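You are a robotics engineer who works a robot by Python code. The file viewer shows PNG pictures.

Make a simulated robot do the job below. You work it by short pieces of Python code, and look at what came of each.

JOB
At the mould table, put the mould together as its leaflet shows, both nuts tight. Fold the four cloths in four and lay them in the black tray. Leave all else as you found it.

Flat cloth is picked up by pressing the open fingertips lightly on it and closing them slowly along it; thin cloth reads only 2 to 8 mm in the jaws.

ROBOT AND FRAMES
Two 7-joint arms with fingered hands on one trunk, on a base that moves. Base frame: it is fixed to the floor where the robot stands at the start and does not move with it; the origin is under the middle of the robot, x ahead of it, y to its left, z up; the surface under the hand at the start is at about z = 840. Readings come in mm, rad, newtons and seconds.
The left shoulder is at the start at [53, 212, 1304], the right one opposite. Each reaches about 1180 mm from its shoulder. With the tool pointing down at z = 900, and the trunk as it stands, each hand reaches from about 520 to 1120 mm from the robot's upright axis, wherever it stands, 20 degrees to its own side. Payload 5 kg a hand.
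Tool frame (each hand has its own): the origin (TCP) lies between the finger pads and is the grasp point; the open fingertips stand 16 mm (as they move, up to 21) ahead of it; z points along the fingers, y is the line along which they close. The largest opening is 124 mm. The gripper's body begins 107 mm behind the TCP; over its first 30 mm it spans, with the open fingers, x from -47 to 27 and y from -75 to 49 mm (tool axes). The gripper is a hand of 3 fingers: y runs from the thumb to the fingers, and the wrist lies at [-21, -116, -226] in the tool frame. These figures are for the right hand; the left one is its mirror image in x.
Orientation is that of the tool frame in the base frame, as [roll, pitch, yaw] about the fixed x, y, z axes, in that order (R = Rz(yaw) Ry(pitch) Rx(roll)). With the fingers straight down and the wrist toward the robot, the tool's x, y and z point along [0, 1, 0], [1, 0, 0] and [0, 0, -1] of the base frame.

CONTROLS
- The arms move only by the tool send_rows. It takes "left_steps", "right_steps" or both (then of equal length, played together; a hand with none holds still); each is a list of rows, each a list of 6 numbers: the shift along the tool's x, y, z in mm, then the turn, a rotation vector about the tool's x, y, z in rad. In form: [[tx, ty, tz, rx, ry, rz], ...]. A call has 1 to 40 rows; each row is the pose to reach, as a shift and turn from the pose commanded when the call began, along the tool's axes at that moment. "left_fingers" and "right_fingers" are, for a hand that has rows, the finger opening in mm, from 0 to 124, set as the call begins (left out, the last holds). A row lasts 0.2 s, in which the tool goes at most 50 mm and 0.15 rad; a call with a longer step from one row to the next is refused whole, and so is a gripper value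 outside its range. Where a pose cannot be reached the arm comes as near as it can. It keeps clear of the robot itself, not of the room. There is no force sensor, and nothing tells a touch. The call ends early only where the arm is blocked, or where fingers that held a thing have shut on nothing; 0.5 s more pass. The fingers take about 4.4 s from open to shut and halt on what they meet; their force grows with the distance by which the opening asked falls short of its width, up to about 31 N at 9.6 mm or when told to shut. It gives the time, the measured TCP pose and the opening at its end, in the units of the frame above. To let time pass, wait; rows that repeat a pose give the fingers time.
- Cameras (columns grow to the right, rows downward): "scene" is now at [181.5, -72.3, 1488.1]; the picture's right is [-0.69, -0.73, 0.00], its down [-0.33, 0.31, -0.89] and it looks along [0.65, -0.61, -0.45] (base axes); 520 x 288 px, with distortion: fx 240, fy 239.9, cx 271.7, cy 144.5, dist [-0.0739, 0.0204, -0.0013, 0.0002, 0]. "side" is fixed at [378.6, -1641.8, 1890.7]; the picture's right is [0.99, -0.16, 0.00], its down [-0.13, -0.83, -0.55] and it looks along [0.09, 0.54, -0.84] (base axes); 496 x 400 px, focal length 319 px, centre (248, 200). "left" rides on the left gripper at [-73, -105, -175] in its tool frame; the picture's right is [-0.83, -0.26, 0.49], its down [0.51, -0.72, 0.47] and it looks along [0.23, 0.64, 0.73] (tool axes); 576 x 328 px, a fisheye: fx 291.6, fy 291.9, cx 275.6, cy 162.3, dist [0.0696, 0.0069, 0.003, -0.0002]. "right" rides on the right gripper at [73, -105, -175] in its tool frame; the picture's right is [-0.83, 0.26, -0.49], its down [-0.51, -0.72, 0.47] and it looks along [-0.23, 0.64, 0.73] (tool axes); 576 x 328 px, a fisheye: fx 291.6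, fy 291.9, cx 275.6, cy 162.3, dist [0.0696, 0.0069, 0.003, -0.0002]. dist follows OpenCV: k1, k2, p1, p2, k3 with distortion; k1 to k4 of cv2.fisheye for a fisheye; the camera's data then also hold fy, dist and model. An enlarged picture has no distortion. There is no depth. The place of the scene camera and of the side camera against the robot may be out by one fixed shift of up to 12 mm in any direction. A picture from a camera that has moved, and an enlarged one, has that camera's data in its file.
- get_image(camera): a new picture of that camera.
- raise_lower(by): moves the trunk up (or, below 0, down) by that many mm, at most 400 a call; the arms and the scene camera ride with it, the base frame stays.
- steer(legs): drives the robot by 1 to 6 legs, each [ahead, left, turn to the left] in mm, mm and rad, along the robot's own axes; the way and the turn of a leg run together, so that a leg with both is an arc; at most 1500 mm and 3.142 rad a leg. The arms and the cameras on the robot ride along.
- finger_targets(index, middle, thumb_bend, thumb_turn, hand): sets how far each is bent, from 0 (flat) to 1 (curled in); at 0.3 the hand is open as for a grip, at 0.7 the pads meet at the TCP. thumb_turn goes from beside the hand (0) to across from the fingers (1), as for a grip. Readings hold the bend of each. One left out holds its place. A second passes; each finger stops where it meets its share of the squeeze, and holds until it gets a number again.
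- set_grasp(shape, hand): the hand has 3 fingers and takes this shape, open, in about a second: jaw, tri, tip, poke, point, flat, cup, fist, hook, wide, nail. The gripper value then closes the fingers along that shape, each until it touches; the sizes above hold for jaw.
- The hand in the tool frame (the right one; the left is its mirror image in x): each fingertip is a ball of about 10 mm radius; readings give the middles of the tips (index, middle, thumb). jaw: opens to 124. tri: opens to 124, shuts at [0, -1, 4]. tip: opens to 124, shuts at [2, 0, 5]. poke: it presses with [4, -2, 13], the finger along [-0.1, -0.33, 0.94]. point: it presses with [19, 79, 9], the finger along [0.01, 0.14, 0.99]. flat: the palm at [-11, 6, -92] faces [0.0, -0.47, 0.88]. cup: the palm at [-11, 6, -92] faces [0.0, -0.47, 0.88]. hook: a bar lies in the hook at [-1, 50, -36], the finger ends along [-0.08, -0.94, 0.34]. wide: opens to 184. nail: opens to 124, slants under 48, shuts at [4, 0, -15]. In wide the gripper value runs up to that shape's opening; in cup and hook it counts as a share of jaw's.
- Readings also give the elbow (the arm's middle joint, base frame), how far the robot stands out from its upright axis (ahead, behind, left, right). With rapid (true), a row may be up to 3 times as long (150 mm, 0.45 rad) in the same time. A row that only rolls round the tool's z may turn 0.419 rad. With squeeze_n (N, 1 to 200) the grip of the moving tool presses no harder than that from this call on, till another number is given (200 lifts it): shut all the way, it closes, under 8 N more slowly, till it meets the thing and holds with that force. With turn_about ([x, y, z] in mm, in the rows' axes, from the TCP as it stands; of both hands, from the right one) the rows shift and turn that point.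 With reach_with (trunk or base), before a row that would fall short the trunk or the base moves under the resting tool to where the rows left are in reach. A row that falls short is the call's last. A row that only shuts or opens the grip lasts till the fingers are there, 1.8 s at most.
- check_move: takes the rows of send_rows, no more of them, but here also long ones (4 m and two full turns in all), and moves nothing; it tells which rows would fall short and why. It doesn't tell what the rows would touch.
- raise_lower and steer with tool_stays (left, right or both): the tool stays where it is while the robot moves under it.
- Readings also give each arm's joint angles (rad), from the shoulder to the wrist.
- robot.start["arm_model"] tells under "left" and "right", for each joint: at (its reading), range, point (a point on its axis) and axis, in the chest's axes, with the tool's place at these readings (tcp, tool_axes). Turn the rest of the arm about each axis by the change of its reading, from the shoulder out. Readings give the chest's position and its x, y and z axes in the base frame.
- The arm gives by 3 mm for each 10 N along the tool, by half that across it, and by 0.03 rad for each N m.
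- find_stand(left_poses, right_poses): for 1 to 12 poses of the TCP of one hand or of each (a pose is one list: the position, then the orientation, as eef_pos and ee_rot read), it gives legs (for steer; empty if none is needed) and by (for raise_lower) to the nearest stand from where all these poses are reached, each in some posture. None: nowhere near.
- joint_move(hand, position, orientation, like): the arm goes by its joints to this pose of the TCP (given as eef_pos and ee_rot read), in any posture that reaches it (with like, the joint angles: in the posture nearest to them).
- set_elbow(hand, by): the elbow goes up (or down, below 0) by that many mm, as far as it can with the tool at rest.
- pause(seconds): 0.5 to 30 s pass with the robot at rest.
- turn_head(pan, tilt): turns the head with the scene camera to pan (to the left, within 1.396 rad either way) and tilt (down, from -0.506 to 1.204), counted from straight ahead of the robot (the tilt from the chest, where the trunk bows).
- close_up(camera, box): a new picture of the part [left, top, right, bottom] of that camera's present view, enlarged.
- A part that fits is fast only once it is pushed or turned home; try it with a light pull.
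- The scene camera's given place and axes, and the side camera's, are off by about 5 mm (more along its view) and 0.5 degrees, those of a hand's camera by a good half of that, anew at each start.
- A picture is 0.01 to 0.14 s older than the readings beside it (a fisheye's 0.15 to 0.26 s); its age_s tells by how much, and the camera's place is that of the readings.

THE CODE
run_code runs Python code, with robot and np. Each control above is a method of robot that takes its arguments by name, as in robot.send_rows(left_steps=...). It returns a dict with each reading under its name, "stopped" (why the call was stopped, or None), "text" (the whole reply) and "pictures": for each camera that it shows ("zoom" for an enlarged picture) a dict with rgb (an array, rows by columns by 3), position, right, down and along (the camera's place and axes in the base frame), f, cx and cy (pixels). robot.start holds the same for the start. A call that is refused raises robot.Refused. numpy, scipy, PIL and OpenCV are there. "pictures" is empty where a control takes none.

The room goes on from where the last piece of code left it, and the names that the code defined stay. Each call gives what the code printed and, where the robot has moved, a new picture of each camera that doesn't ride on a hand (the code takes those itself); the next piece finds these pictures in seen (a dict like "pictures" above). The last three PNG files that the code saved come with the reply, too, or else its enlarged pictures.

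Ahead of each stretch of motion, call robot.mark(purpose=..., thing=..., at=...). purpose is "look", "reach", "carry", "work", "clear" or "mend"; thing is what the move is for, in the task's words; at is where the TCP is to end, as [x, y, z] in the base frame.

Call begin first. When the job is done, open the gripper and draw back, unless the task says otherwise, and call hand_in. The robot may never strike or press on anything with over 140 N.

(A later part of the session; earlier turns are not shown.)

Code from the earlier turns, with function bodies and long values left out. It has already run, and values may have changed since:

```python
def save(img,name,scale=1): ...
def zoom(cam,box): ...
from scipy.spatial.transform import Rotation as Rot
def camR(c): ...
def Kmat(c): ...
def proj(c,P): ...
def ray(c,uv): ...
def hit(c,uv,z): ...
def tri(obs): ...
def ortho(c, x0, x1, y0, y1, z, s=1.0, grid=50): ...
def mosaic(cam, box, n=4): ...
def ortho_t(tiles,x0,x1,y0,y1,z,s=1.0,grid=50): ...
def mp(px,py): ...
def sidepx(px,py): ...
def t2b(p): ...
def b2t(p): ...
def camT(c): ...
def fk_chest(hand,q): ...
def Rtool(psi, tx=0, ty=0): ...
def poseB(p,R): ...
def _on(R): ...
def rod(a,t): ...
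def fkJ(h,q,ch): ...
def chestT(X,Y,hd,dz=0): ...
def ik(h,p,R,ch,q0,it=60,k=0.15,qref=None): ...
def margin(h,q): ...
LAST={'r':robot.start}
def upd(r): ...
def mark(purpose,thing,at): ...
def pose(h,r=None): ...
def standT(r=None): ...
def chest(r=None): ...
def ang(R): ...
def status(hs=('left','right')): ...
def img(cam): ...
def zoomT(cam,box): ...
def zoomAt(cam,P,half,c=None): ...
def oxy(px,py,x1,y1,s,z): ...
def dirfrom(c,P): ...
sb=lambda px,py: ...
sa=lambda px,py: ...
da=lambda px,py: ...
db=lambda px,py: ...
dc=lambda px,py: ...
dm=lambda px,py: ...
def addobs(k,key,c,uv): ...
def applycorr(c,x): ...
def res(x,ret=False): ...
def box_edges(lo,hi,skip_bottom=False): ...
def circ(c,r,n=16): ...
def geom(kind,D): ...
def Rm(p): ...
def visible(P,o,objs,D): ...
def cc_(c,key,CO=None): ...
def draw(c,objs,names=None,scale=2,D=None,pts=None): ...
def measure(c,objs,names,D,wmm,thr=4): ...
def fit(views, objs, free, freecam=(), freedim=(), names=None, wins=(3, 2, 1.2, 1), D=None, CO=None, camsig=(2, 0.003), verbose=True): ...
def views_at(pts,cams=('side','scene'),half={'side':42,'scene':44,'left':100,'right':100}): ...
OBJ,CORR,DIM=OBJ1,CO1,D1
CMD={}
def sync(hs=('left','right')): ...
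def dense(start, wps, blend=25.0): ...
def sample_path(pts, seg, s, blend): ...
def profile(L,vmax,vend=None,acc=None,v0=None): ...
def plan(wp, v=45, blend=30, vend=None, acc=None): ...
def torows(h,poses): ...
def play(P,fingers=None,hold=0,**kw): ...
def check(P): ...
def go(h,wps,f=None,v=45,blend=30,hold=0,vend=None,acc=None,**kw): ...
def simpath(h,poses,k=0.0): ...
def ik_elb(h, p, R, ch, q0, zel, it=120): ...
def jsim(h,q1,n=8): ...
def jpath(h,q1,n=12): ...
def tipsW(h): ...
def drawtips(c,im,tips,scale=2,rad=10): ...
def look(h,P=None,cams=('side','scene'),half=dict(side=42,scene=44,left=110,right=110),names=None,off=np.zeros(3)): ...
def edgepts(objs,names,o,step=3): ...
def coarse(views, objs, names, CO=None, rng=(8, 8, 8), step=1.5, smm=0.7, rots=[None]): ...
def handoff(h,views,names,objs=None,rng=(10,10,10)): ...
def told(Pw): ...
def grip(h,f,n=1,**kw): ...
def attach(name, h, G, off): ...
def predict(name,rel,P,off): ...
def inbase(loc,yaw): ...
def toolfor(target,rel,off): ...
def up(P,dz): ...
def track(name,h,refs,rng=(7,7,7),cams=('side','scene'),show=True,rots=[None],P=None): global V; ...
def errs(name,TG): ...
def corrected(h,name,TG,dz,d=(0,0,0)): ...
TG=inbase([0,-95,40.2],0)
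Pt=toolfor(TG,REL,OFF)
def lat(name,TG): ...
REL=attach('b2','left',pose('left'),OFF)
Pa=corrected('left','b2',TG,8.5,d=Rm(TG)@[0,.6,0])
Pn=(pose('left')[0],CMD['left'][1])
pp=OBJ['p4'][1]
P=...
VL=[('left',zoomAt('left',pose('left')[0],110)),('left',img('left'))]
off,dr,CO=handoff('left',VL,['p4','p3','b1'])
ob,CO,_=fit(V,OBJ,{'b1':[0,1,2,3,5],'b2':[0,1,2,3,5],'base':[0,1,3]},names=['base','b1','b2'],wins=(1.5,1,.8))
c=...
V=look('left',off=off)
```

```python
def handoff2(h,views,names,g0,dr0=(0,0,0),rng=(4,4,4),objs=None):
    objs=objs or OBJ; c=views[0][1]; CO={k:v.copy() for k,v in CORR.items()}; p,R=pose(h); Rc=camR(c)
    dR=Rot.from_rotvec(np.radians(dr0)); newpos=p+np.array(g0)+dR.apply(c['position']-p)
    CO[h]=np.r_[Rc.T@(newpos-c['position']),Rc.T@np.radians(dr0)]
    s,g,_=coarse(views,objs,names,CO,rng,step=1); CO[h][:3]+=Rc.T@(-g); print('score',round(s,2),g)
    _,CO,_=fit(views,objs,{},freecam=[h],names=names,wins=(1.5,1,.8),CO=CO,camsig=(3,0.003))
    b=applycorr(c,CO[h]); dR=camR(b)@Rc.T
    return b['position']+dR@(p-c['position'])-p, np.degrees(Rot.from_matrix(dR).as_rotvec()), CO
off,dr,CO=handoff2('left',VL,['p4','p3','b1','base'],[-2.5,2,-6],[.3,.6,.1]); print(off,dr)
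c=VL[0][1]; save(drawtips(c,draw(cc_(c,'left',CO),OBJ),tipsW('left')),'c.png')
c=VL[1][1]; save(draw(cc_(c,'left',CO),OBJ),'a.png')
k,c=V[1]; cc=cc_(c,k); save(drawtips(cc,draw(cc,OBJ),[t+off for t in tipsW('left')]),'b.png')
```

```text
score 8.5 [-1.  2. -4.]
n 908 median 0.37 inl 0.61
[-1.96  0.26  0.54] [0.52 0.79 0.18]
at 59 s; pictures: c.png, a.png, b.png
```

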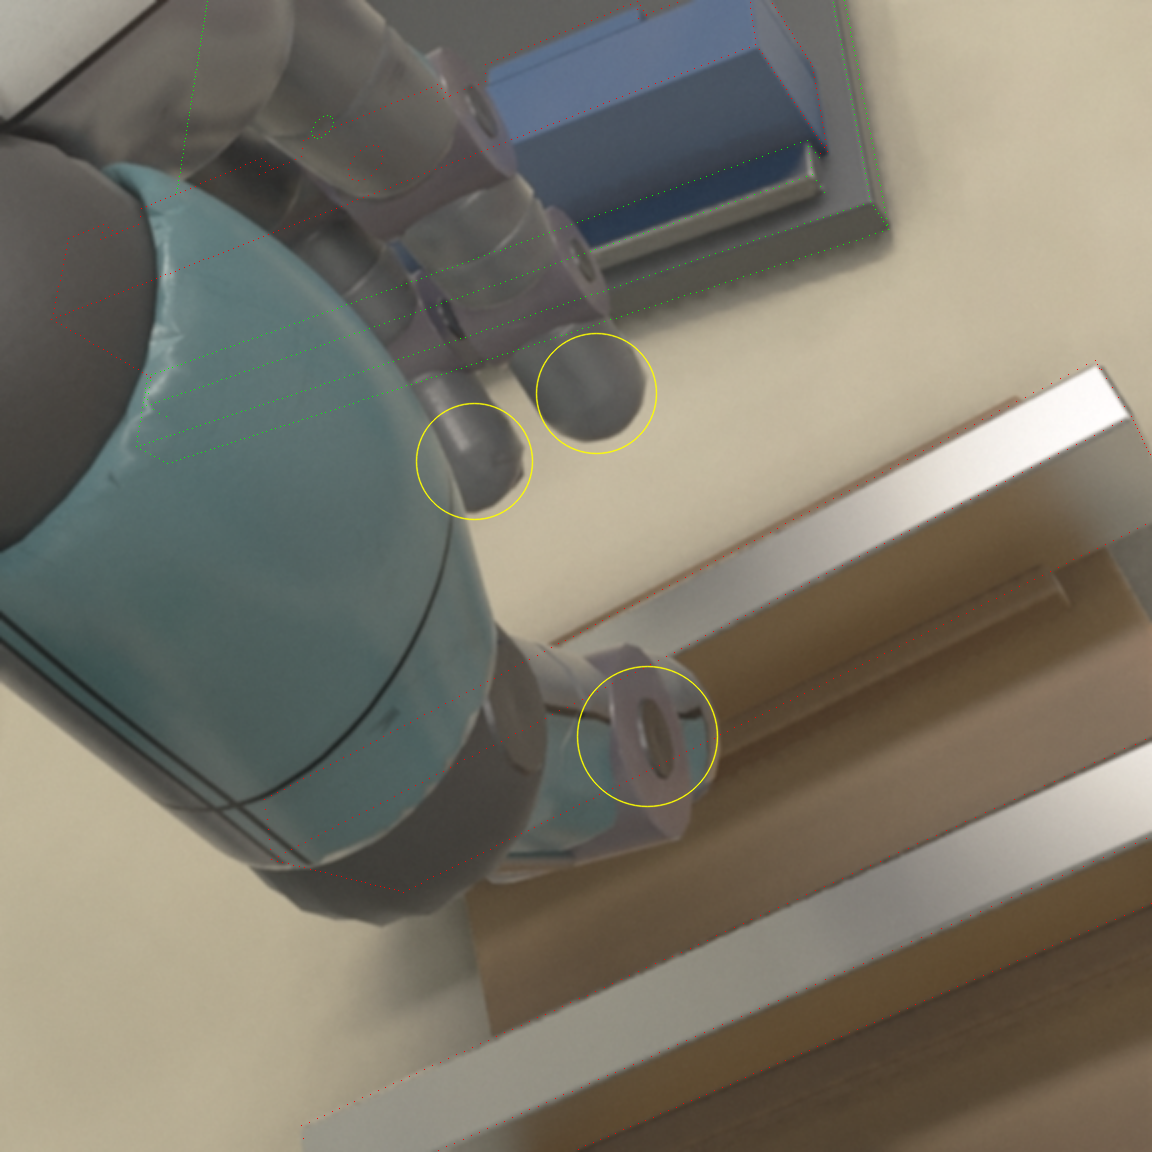

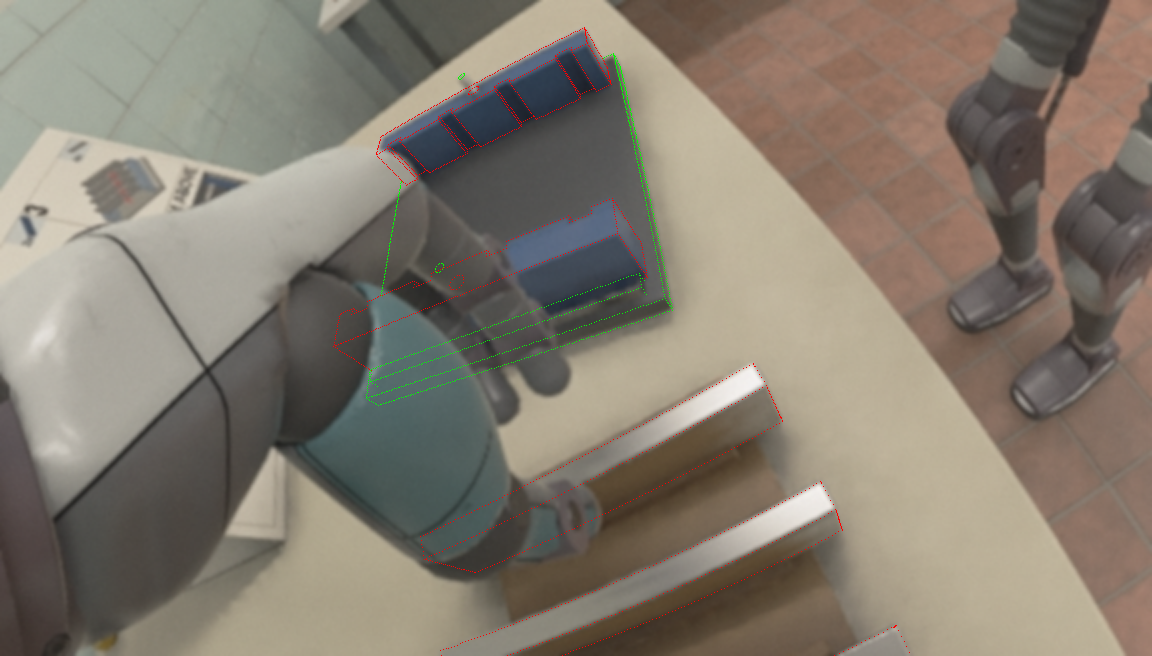

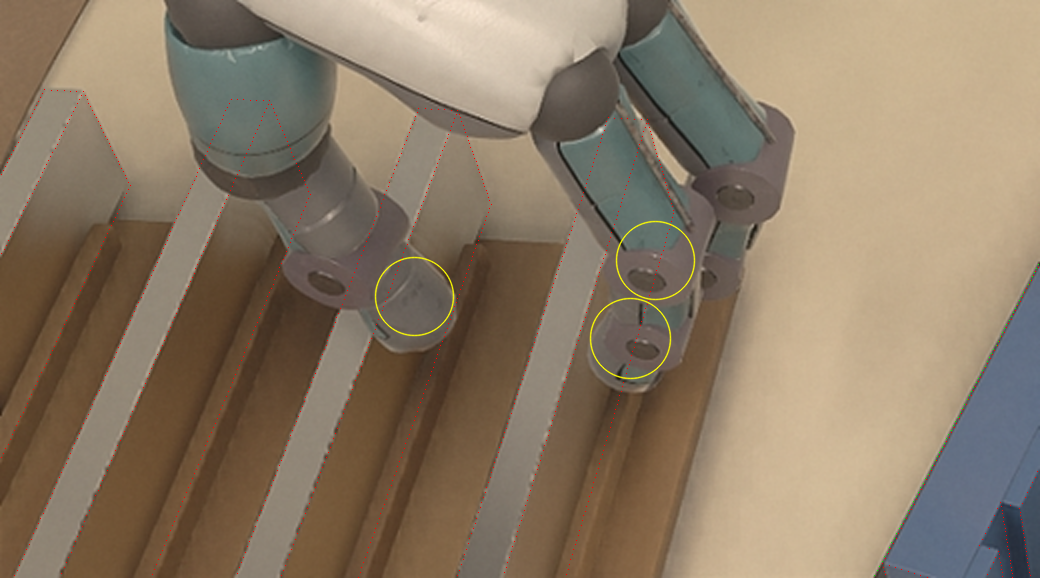

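```python
OFF=np.array([-2.7,1.2,-3.5])
def slot(k):
    a,b=OBJ['b1'][1],OBJ['b2'][1]; x=(-1.5,-.5,.5,1.5)[k]*52
    pa=a[:3]+Rm(a)@[-x,10,0]; pb=b[:3]+Rm(b)@[x,10,0]; m=(pa+pb)/2; d=pa-pb
    return np.array([m[0],m[1],891.4,np.degrees(np.arctan2(d[1],d[0])),0,0])
def pickplate(name,k):
    global REL,TG,Pt
    pp=OBJ[name][1]
    mark('reach','plate',told([pp[0]-2,pp[1],878.5]))
    go('left',[(told([pp[0]-2,pp[1],878.5]),Rtool(pp[3]-90))],f=26,v=10,acc=5); status(['left'])
    grip('left',0); REL=attach(name,'left',pose('left'),OFF)
    TG=slot(k); Pt=toolfor(TG,REL,OFF); print(TG,Pt[0],ang(Pt[1]))
    mark('carry','plate',up(Pt,50)[0]); Pg=CMD['left']
    P=plan({'left':[up(Pg,45),(Pg[0]+[0,-15,82],Pg[1]),(Pt[0]+[0,25,78],Pt[1]),up(Pt,66),up(Pt,50)]},v=38,blend=20)
    t=check(P)['text']; print(t.split('\n')[0])
    if 'every row' in t: play(P)
    status(['left'])
YR=[np.array([y,p_,0]) for y in(-3,-1.5,0,1.5,3) for p_ in(-1.5,0,1.5)]
pickplate('p4',3)
CO=track('p4','left',['base','b1','b2'],rots=YR); errs('p4',TG)
```

```text
t 60.3 stand [ -457.52 -1195.82    -1.26] chest [ -423.8  -1195.55  1311.3 ]
left [ 155.39 -963.45  881.  ] [-89.78  -0.09   0.29] open 24.2 jaw q [ 1.24  1.06 -1.11  1.81  1.76 -1.1  -1.01] elb [-181. -587. 1150.]
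opening 7.3 [[-6.7, 14.3, 5.6], [15.3, 14.9, 4.6], [-0.6, -11.7, 3.1]]
[  238.12 -1206.82   891.4     75.63     0.       0.  ] [  239.72 -1210.22   887.34] [-14.52  -0.09   0.29]
every row is in reach
t 65.6 stand [ -457.52 -1195.82    -1.26] chest [ -423.34 -1195.12  1311.1 ]
left [  238.96 -1209.24   936.6 ] [-14.95  -0.32   0.  ] open 6.4 jaw q [ 1.35  0.58 -1.18  1.95  0.6  -1.4   0.97] elb [ -39. -757. 1087.]
n 902 median 0.17 inl 0.86
n 303 median 0.14 inl 0.87
cam drift [-0.19 -0.09  0.4  -0.07  0.59  0.37]
p4 [  239.63 -1203.76   940.72    79.26     0.37    -0.54]
bottom vs target (local) [ 3.11 -1.09 49.32] top [ 3.34 -0.7  49.32] rot [ 3.63  0.37 -0.54]
at 66 s; pictures: scene, side, a.png, b.png
```

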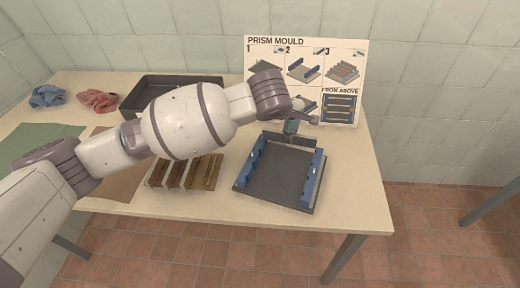

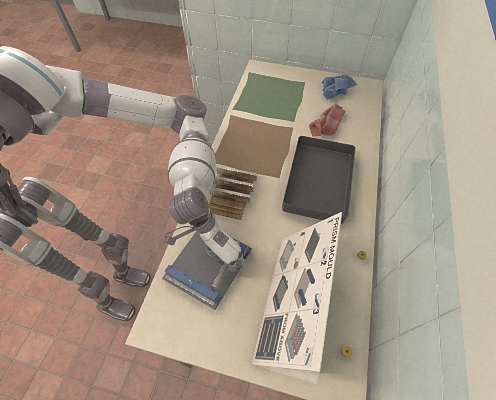

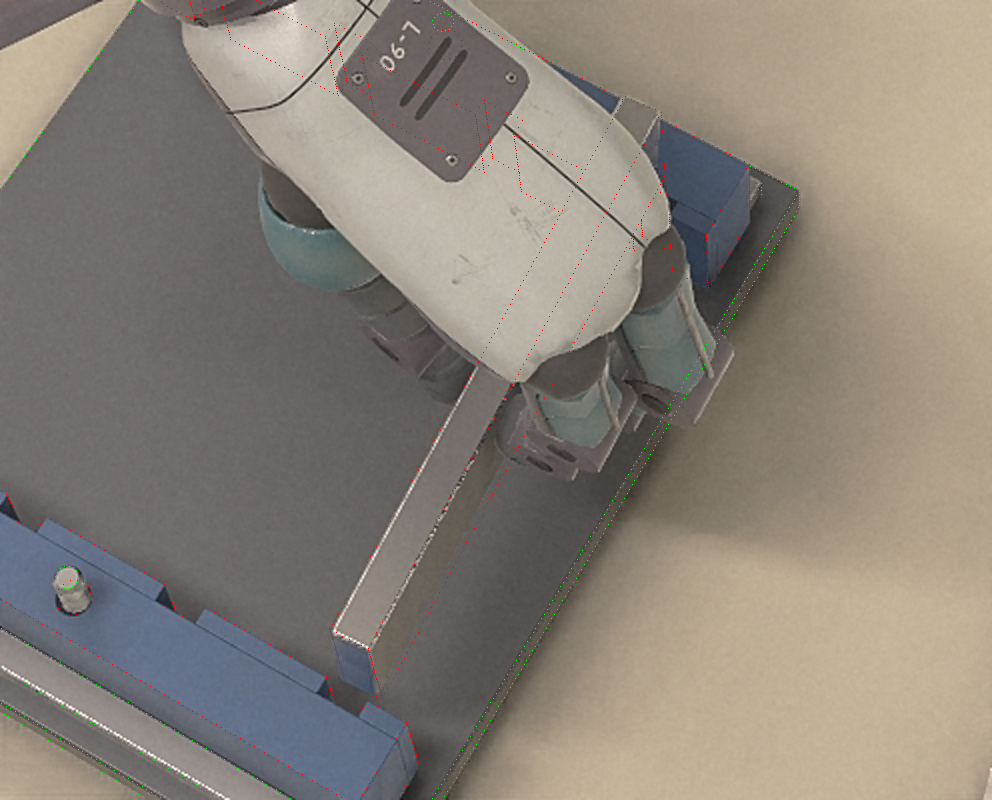

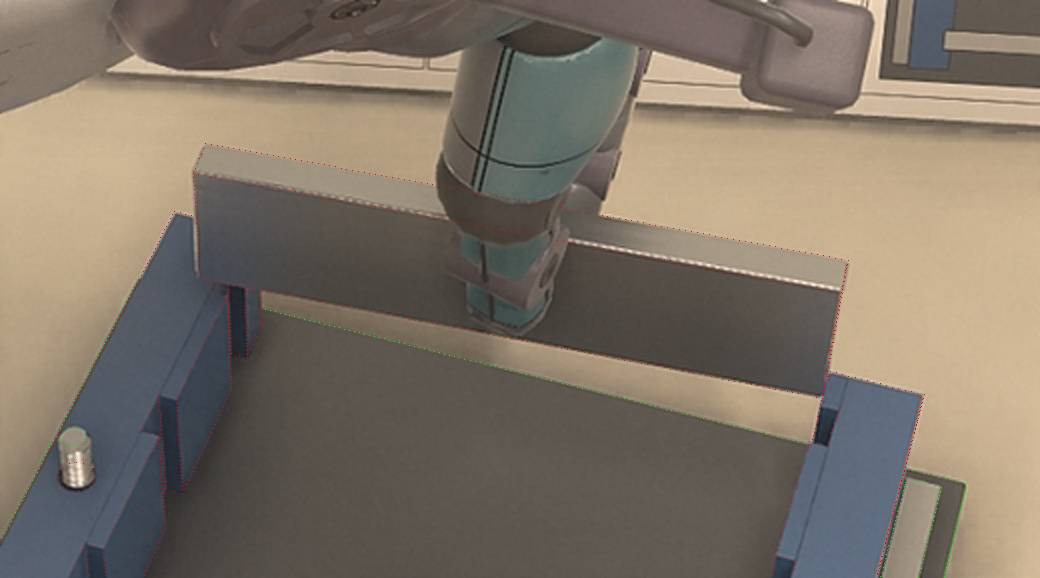

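```python
def ends(name,TG):
    p=OBJ[name][1]; Rb=Rm(TG)
    return np.array([Rb.T@(p[:3]+Rm(p)@[s*83.75,0,-40.5]-(TG[:3]+Rb@[s*83.75,0,-40.5])) for s in(1,-1)])
YS=[np.array([y,0,0]) for y in(-1.5,0,1.5)]
def align(name,dz,show=False):
    global REL
    REL=attach(name,'left',pose('left'),OFF)
    go('left',[corrected('left',name,TG,dz)],v=7,acc=5)
    CO=track(name,'left',['base','b1','b2'],rng=(3,3,3),rots=YS,show=show); e=ends(name,TG); print(e.round(2).tolist(),OBJ[name][1][3:]-TG[3:]); return e
e=align('p4',44,True)
```

```text
n 931 median 0.16 inl 0.87
n 266 median 0.15 inl 0.84
cam drift [-0.76 -0.18  0.14  0.01  1.13  0.66]
p4 [  241.08 -1209.06   931.62    74.31    -2.06     1.17]
[[-0.04, -4.56, 43.27], [0.12, -0.69, 37.24]] [-1.32 -2.06  1.17]
at 67 s; pictures: scene, side, a.png, b.png
```

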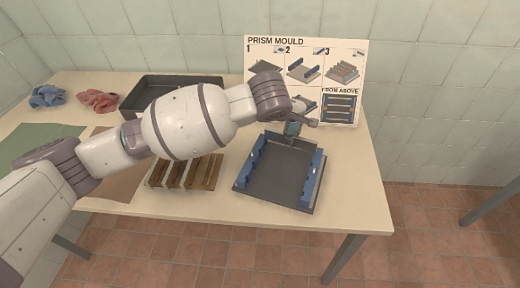

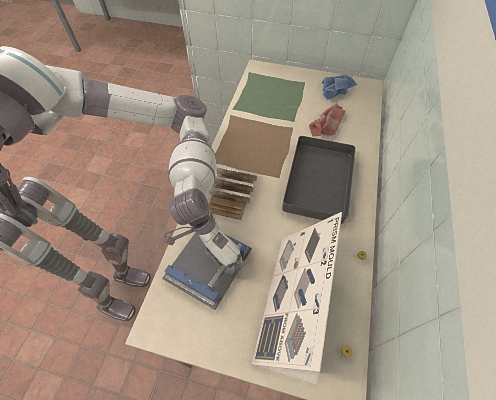

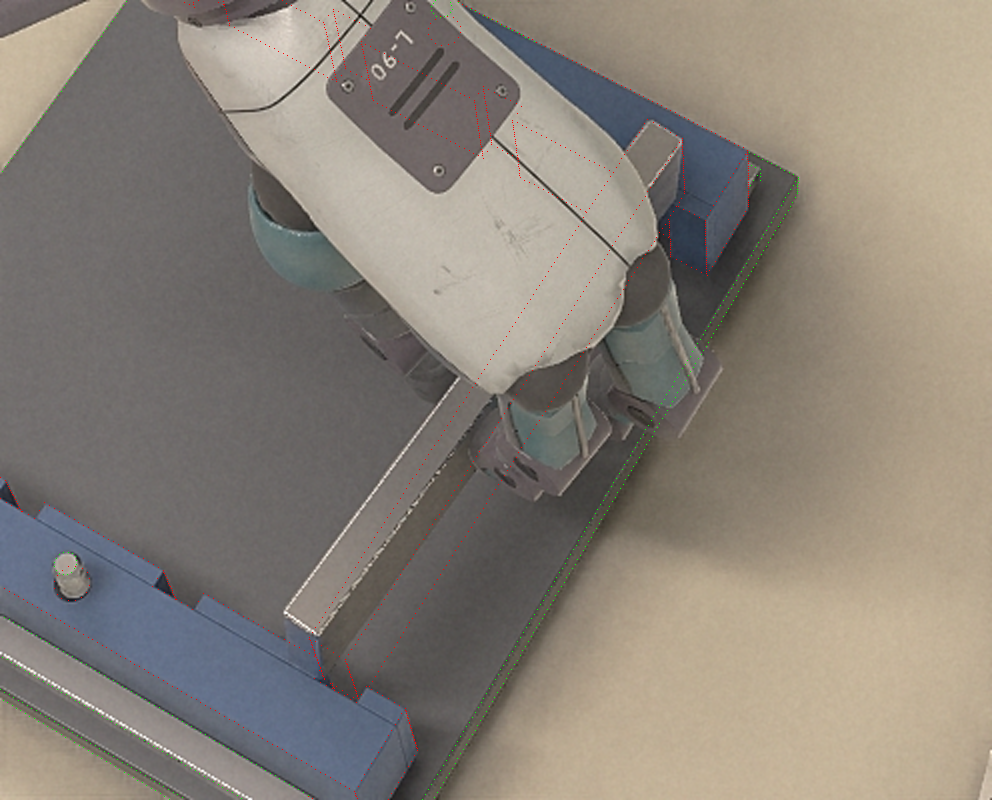

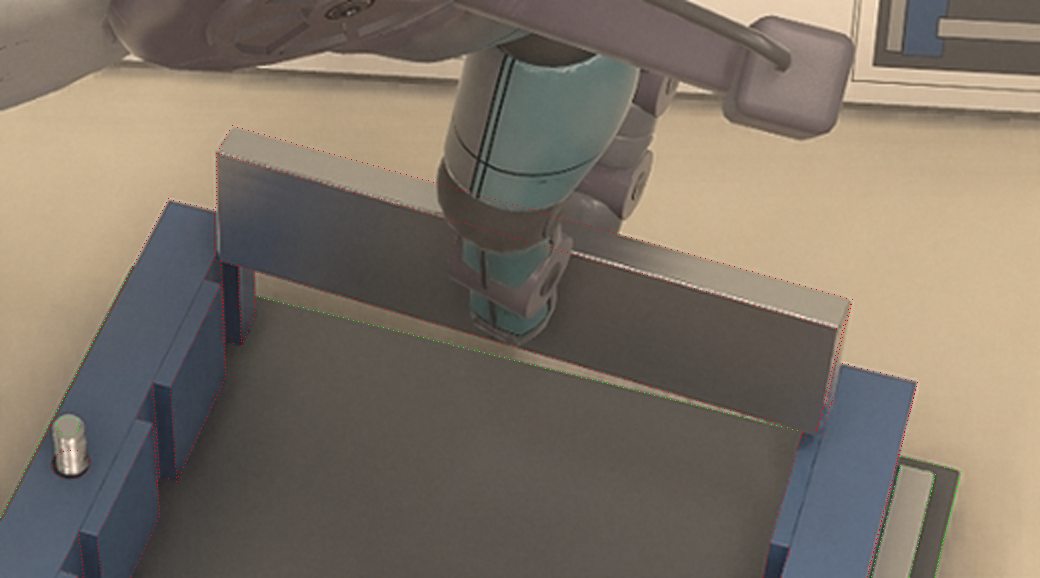

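```python
status(['left']); print(CMD['left'][0],ang(CMD['left'][1]),LAST['r']['left_fingertips'])
print('pred',predict('p4',REL,pose('left'),OFF))
CO=track('p4','left',['base','b1','b2'],rng=(5,5,5),rots=[np.array([y,p_,0]) for y in np.arange(-6,3,1.) for p_ in(-1,0,1)]); print(ends('p4',TG).round(2).tolist(),OBJ['p4'][1][3:]-TG[3:])
```

```text
t 66.7 stand [ -457.52 -1195.82    -1.26] chest [ -423.22 -1195.62  1311.  ]
left [  236.79 -1212.72   931.1 ] [-18.33   0.09   0.69] open 6.0 jaw q [ 1.35  0.58 -1.19  1.94  0.62 -1.38  0.92] elb [ -39. -756. 1087.]
[  237.89 -1212.99   932.02] [-18.15   0.47   0.62] [[-9.1, 13.3, 5.1], [15.0, 14.0, 4.9], [-0.6, -11.7, 3.1]]
pred [  237.73 -1207.56   935.26    75.88    -0.35    -0.18]
n 926 median 0.15 inl 0.87
n 312 median 0.15 inl 0.77
cam drift [-0.47 -0.22  0.16 -0.04  0.76  0.71]
p4 [  237.33 -1208.29   935.78    71.77     0.74     0.9 ]
[[-2.3, -4.57, 43.3], [-1.91, 6.71, 45.47]] [-3.86  0.74  0.9 ]
at 67 s; pictures: a.png, b.png
```

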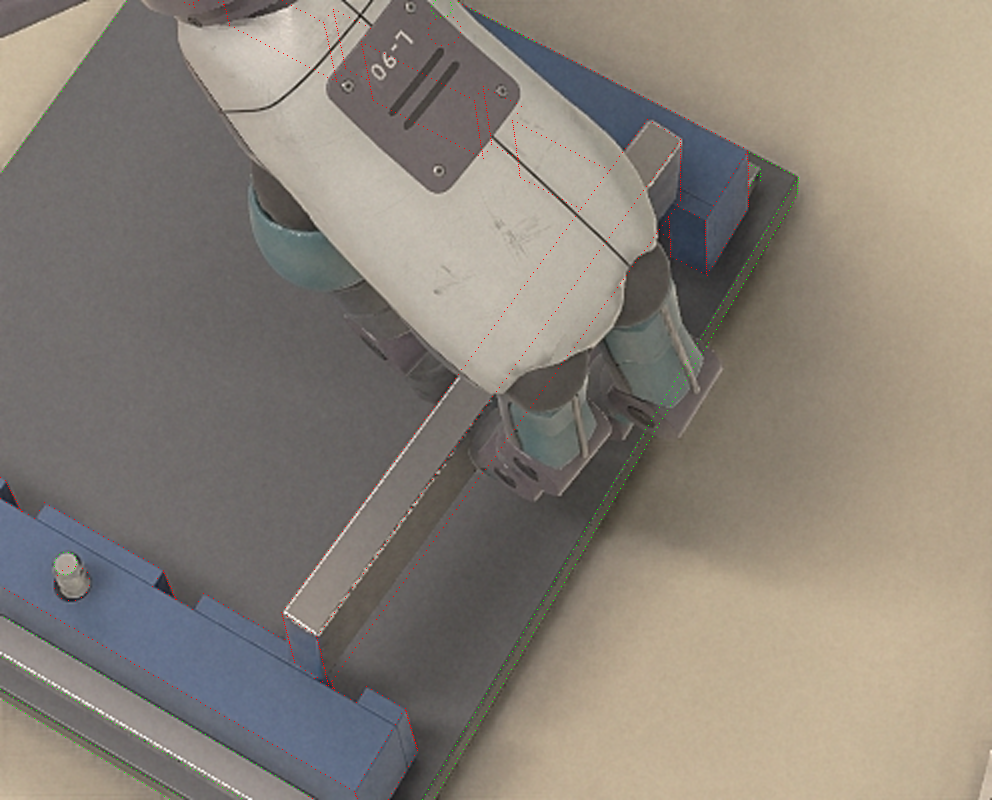

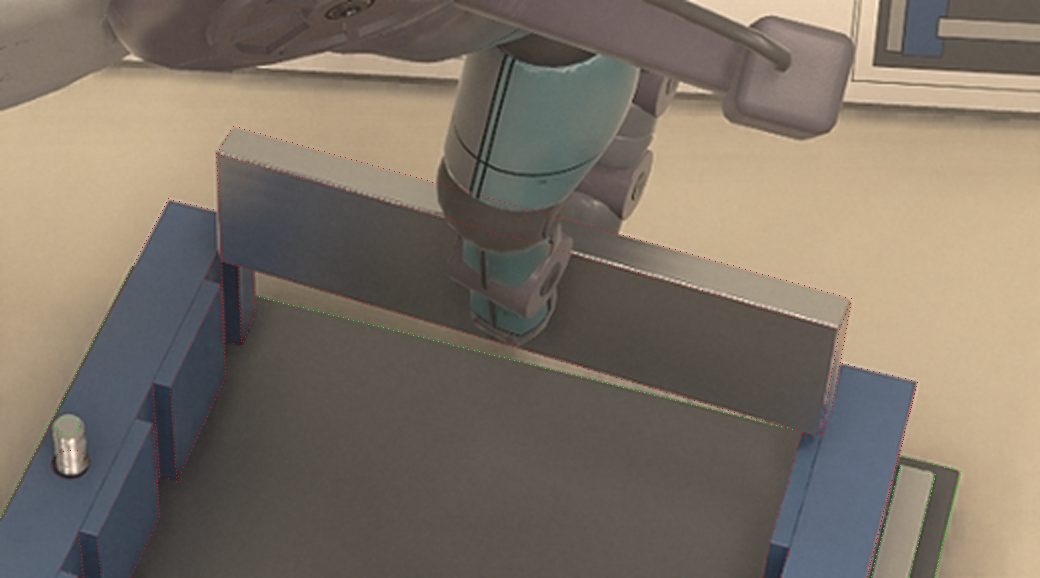

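```python
def rely(name):
    rel=attach(name,'left',pose('left'),OFF); return rel[0].round(1),Rot.from_matrix(rel[1]).as_euler('ZYX',degrees=True).round(2)
YW=[np.array([y,0,0]) for y in np.arange(-5,5.1,1.)]
print(rely('p4'))
for i in range(2):
    REL=attach('p4','left',pose('left'),OFF)
    r=upd(robot.pause(seconds=0.7)); print(r['time'],r['left_fingertips'],r['left_bend'],r['left_opening'])
    CO=track('p4','left',['base','b1','b2'],rng=(3,3,3),rots=YW,show=False); print(ends('p4',TG).round(2).tolist(),OBJ['p4'][1][3:]-TG[3:],rely('p4'))
c=zoomAt('left',pose('left')[0],70); save(c['rgb'],'c.png',1.5)
```

```text
(array([ 4.2,  2. , -8.1]), array([  -0.09,   -1.43, -179.19]))
67.4 [[-9.1, 13.3, 5.1], [15.0, 14.0, 4.9], [-0.6, -11.7, 3.1]] [0.68, 0.67, 0.69, 1.0] 6.0
n 932 median 0.15 inl 0.87
n 317 median 0.14 inl 0.74
cam drift [-0.26 -0.2   0.23 -0.06  0.51  0.67]
p4 [  237.4  -1208.42   935.4     71.47     0.95     0.8 ]
[[-2.59, -5.15, 42.61], [-2.13, 6.98, 45.4]] [-4.16  0.95  0.8 ] (array([ 3.8,  2. , -7.6]), array([   0.31,   -1.58, -179.24]))
68.1 [[-9.1, 13.3, 5.1], [15.0, 14.0, 4.9], [-0.6, -11.7, 3.1]] [0.68, 0.67, 0.69, 1.0] 6.0
n 939 median 0.16 inl 0.86
n 311 median 0.15 inl 0.77
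cam drift [-0.98 -0.18  0.22 -0.04  1.45  0.58]
p4 [  237.35 -1208.39   935.41    71.54     0.91     0.85]
[[-2.54, -4.97, 42.68], [-2.09, 6.97, 45.35]] [-4.09  0.91  0.85] (array([ 3.8,  2. , -7.6]), array([   0.25,   -1.66, -179.19]))
at 68 s; pictures: scene, side, c.png
```

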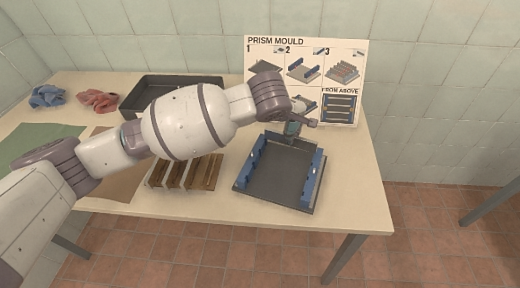

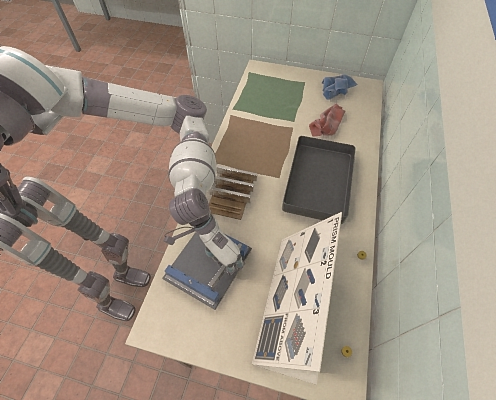

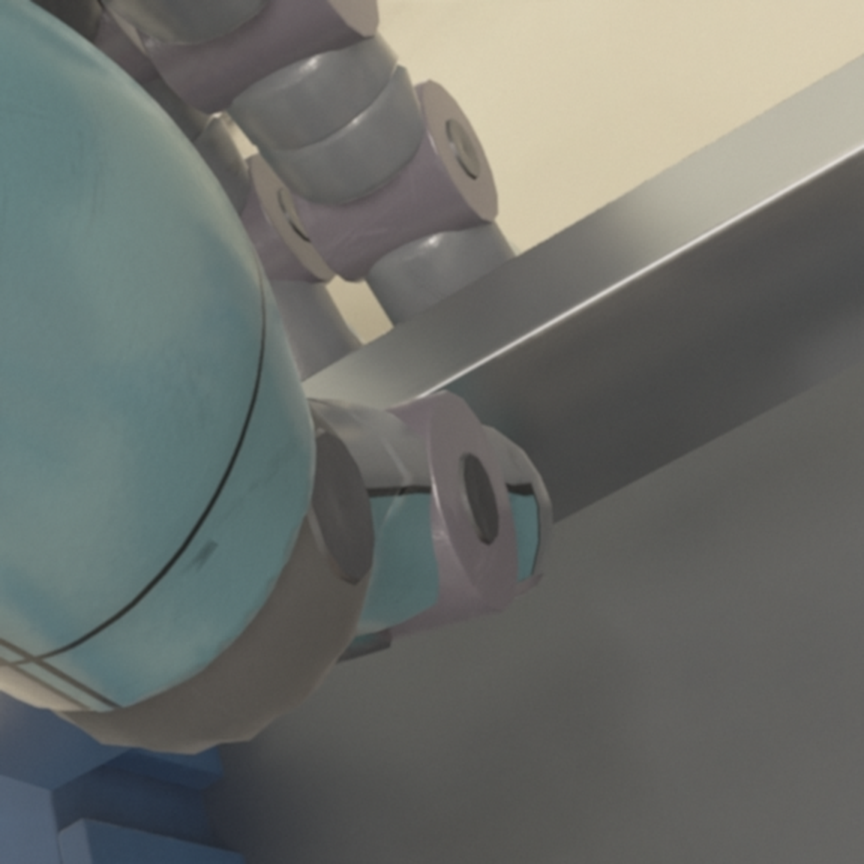

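```python
def align(name,dz,show=False):
    global REL
    REL=attach(name,'left',pose('left'),OFF)
    r=go('left',[corrected('left',name,TG,dz)],v=6,acc=4)
    CO=track(name,'left',['base','b1','b2'],rng=(3,3,3),rots=YW,show=show); e=ends(name,TG); print(e.round(2).tolist(),OBJ[name][1][3:]-TG[3:],rely(name),r['left_fingertips']); return e
e=align('p4',43.5,True)
```

```text
n 927 median 0.15 inl 0.87
n 306 median 0.13 inl 0.8
cam drift [-0.18 -0.14  0.34 -0.03  0.46  0.64]
p4 [  237.92 -1206.46   935.2     75.54     0.13     0.36]
[[0.21, 0.41, 43.61], [0.21, 0.68, 44.0]] [-0.09  0.13  0.36] (array([ 3.8,  1.8, -7.2]), array([   0.24,   -1.57, -179.04])) [[-9.1, 13.3, 5.1], [15.0, 14.0, 4.9], [-0.6, -11.7, 3.1]]
at 70 s; pictures: scene, side, a.png, b.png
```

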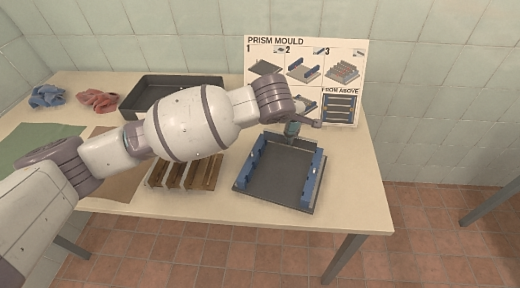

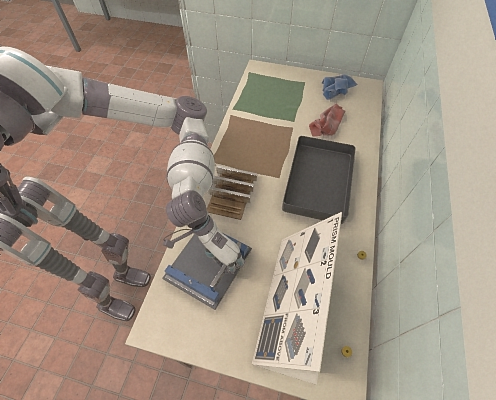

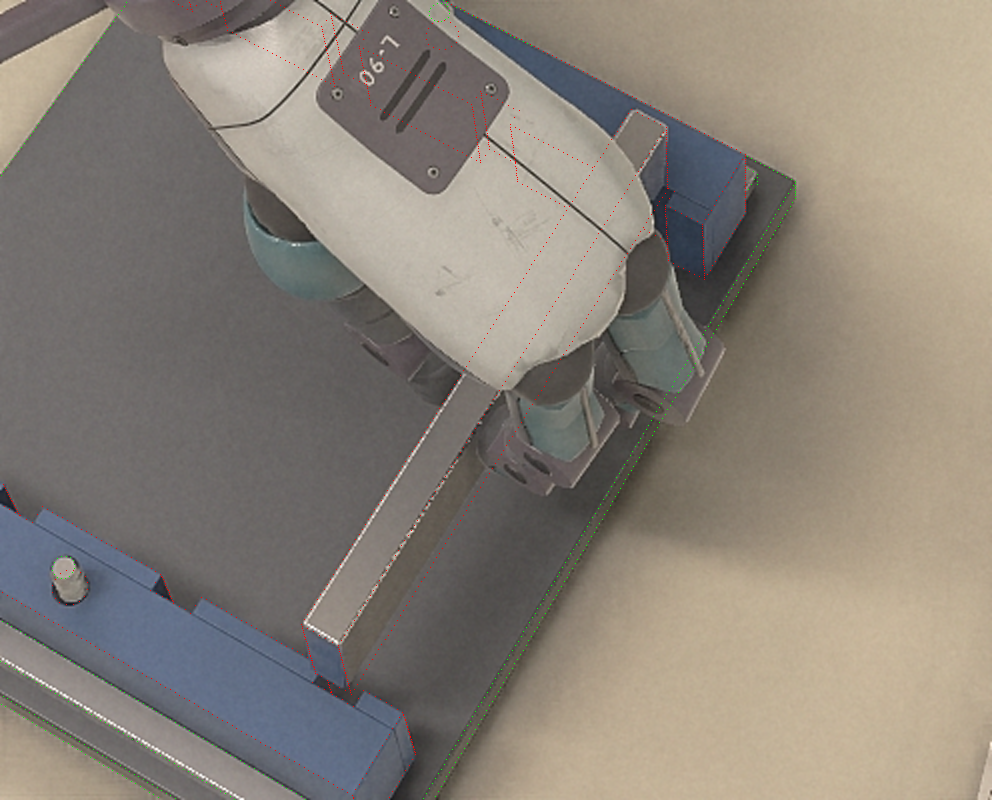

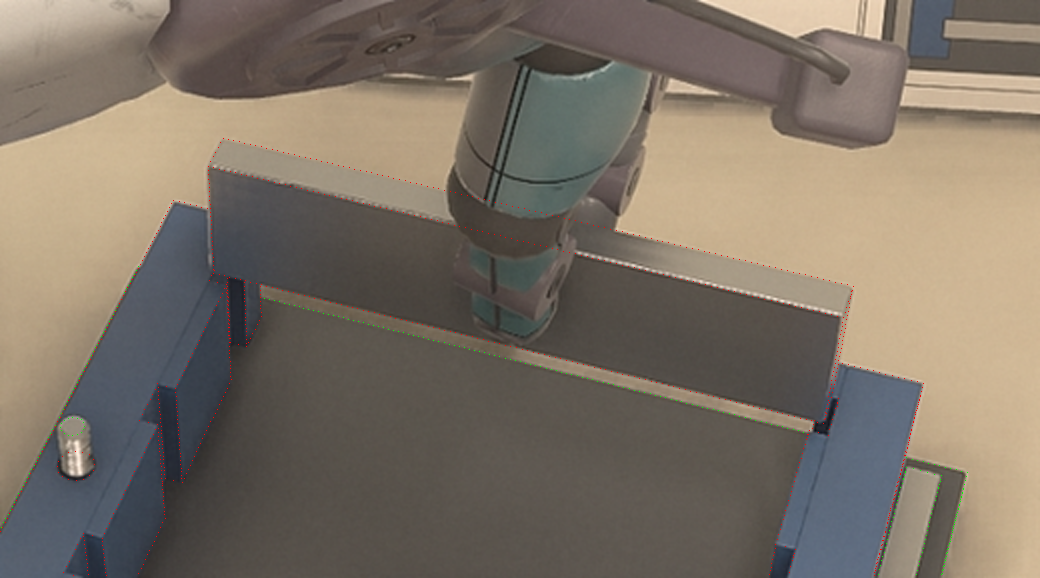

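```python
def insert(name):
    global REL
    REL=attach(name,'left',pose('left'),OFF)
    mark('work','plate',Pt[0])
    Pa=corrected('left',name,TG,41.5)
    go('left',[Pa,up(Pa,-7.5)],v=3,acc=3,blend=1)
    CO=track(name,'left',['base','b1','b2'],rng=(3,3,3),rots=[np.array([y,p_,0]) for y in(-2,0,2) for p_ in(-4,-2,0,2,4)],show=False); e=ends(name,TG); print(e.round(2).tolist(),rely(name))
    if e[:,2].max()<37.5:
        go('left',[up(Pa,-44.5)],v=9,acc=4)
        print('z err',pose('left')[0][2]-CMD['left'][0][2])
        CO=track(name,'left',['base','b1','b2'],rng=(3,3,3),rots=[np.array([0,p_,0]) for p_ in(-2,0,2)]); e=ends(name,TG); print(e.round(2).tolist(),rely(name))
    else:
        for i,(k,c) in enumerate(V): save(draw(cc_(c,k,CO),OBJ),'ab'[i]+'.png')
    return e
e=insert('p4')
```

```text
n 918 median 0.16 inl 0.87
n 275 median 0.16 inl 0.82
cam drift [-0.49  0.06  0.91 -0.2   0.67  0.17]
p4 [  238.34 -1206.84   926.2     75.18     2.71    -0.06]
[[-1.97, -0.9, 30.89], [-1.78, 0.42, 38.8]] (array([ 4.5,  2.1, -7.7]), array([   0.55,   -4.09, -179.06]))
at 71 s; pictures: scene, side, a.png, b.png
```

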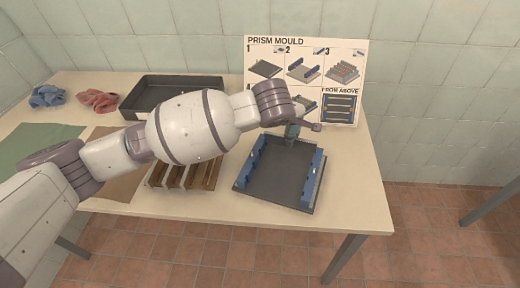

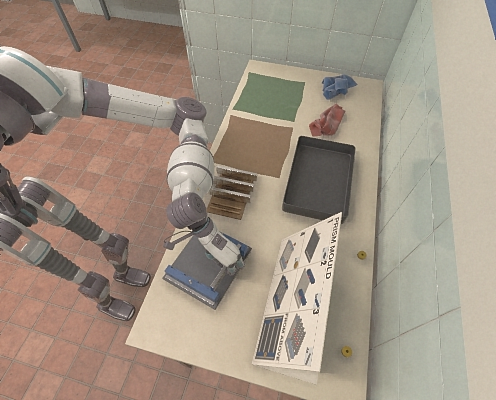

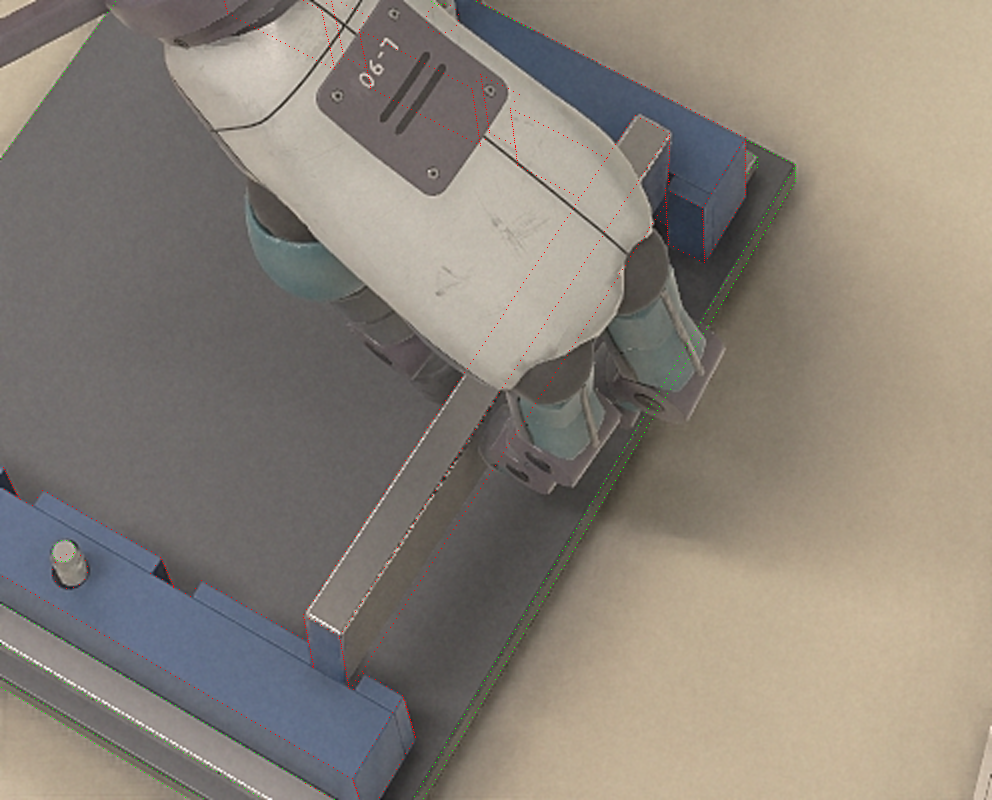

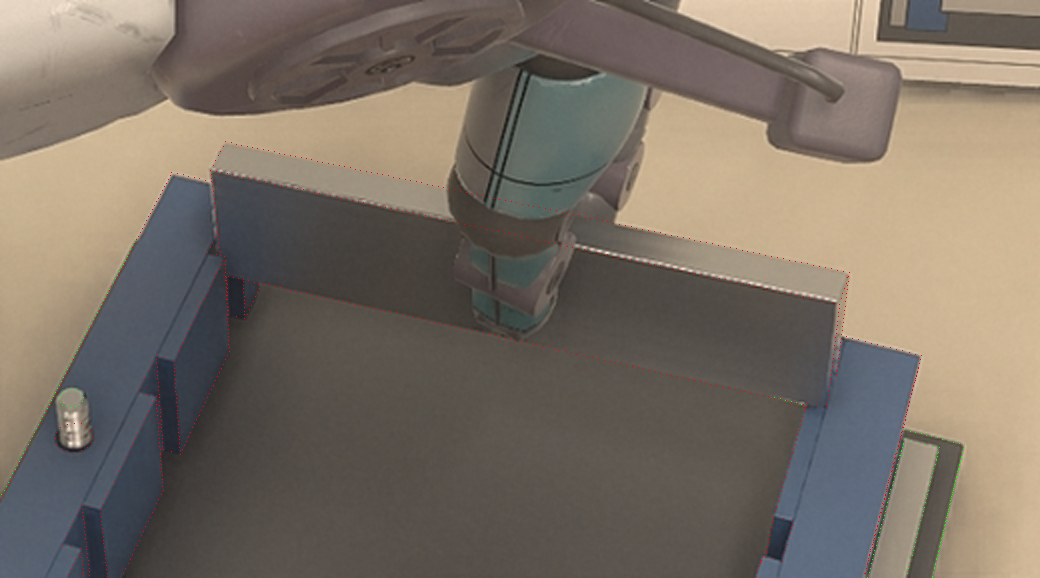

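```python
pe=TG[:3]+Rm(TG)@[-83,0,0]
c=img('left'); print(proj(c,pe-OFF)); save(c['rgb'],'a.png',1.5)
z=zoomAt('left',pe-OFF,50); save(z['rgb'],'b.png',1.6)
z=zoomAt('side',pe,14,cc_(img('side'),'side')); z2=zoomAt('scene',pe,14,cc_(img('scene'),'scene')); 
save(np.vstack([z['rgb'],z2['rgb'][:,:496]]),'c.png',1.5)
```

```text
[376.74 180.18]
at 71 s; pictures: a.png, b.png, c.png
```

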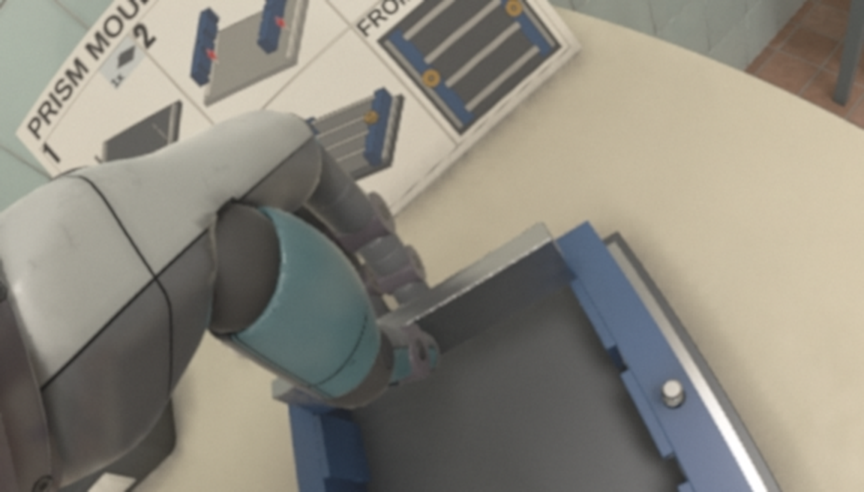

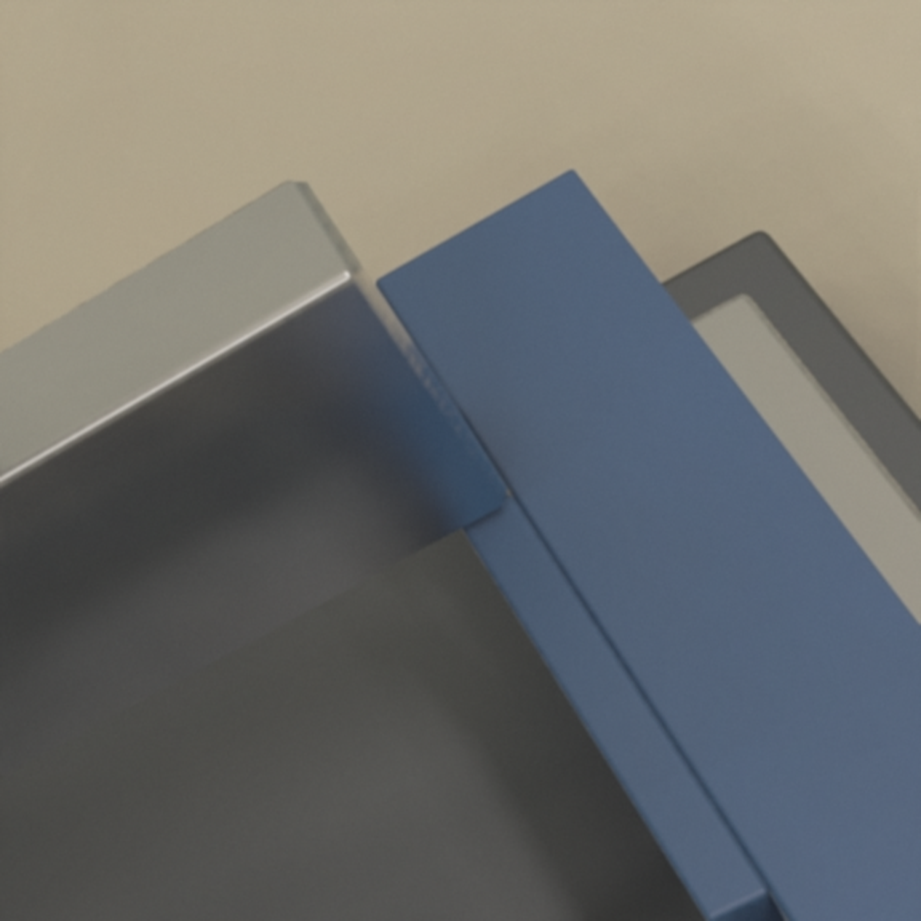

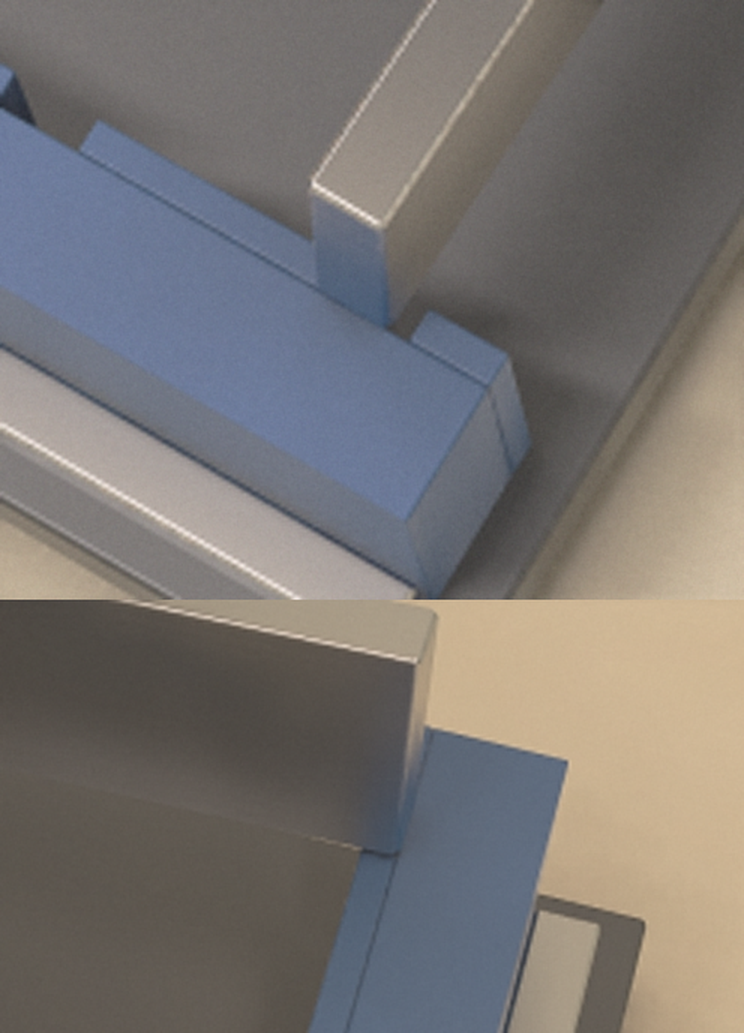

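```python
VL=[('left',zoomAt('left',pe-OFF,75)),('left',zoomAt('left',TG[:3]+Rm(TG)@[70,30,0]-OFF,75)),('left',img('left'))]
off,dr,COl=handoff2('left',VL,['b1','b2','base'],[-2,2,-4],[.3,.6,.1],rng=(5,5,5)); print(off,dr)
COa={k:v.copy() for k,v in CO.items()}; COa['left']=COl['left']; COa['scene']=CORR['scene'].copy()
V=views_at([OBJ['p4'][1][:3]+[0,0,-25]])
_,COa,_=fit(V,OBJ,{},freecam=['scene'],names=['base','b1','b2'],wins=(1.5,1),camsig=(.7,.001),CO=COa)
ob,_,Dn=fit(V+VL[:2],OBJ,{'p4':[0,1,2,3,4,5]},freedim=['pw','pl','ph'],names=['p4'],wins=(2,1.2,.8),CO=COa)
print({k:round(Dn[k],2) for k in('pw','pl','ph')}); OBJ['p4']=ob['p4']; print(ends('p4',TG).round(2).tolist(),OBJ['p4'][1][3:]-TG[3:])
save(draw(cc_(VL[0][1],'left',COa),ob,D=Dn),'a.png')
z=zoomAt('side',pe,20,cc_(img('side'),'side')); save(draw(cc_(z,'side',COa),ob,D=Dn),'b.png')
```

```text
score 18.47 [-1.  0.  3.]
n 619 median 0.18 inl 0.86
[-1.02  1.88 -6.44] [0.3  0.33 0.39]
n 892 median 0.15 inl 0.87
n 383 median 0.16 inl 0.84
{'pw': np.float64(11.69), 'pl': np.float64(167.53), 'ph': np.float64(38.11)}
[[-2.04, 0.61, 30.46], [-1.82, 2.06, 38.95]] [-0.5   2.91  2.73]
at 71 s; pictures: a.png, b.png
```

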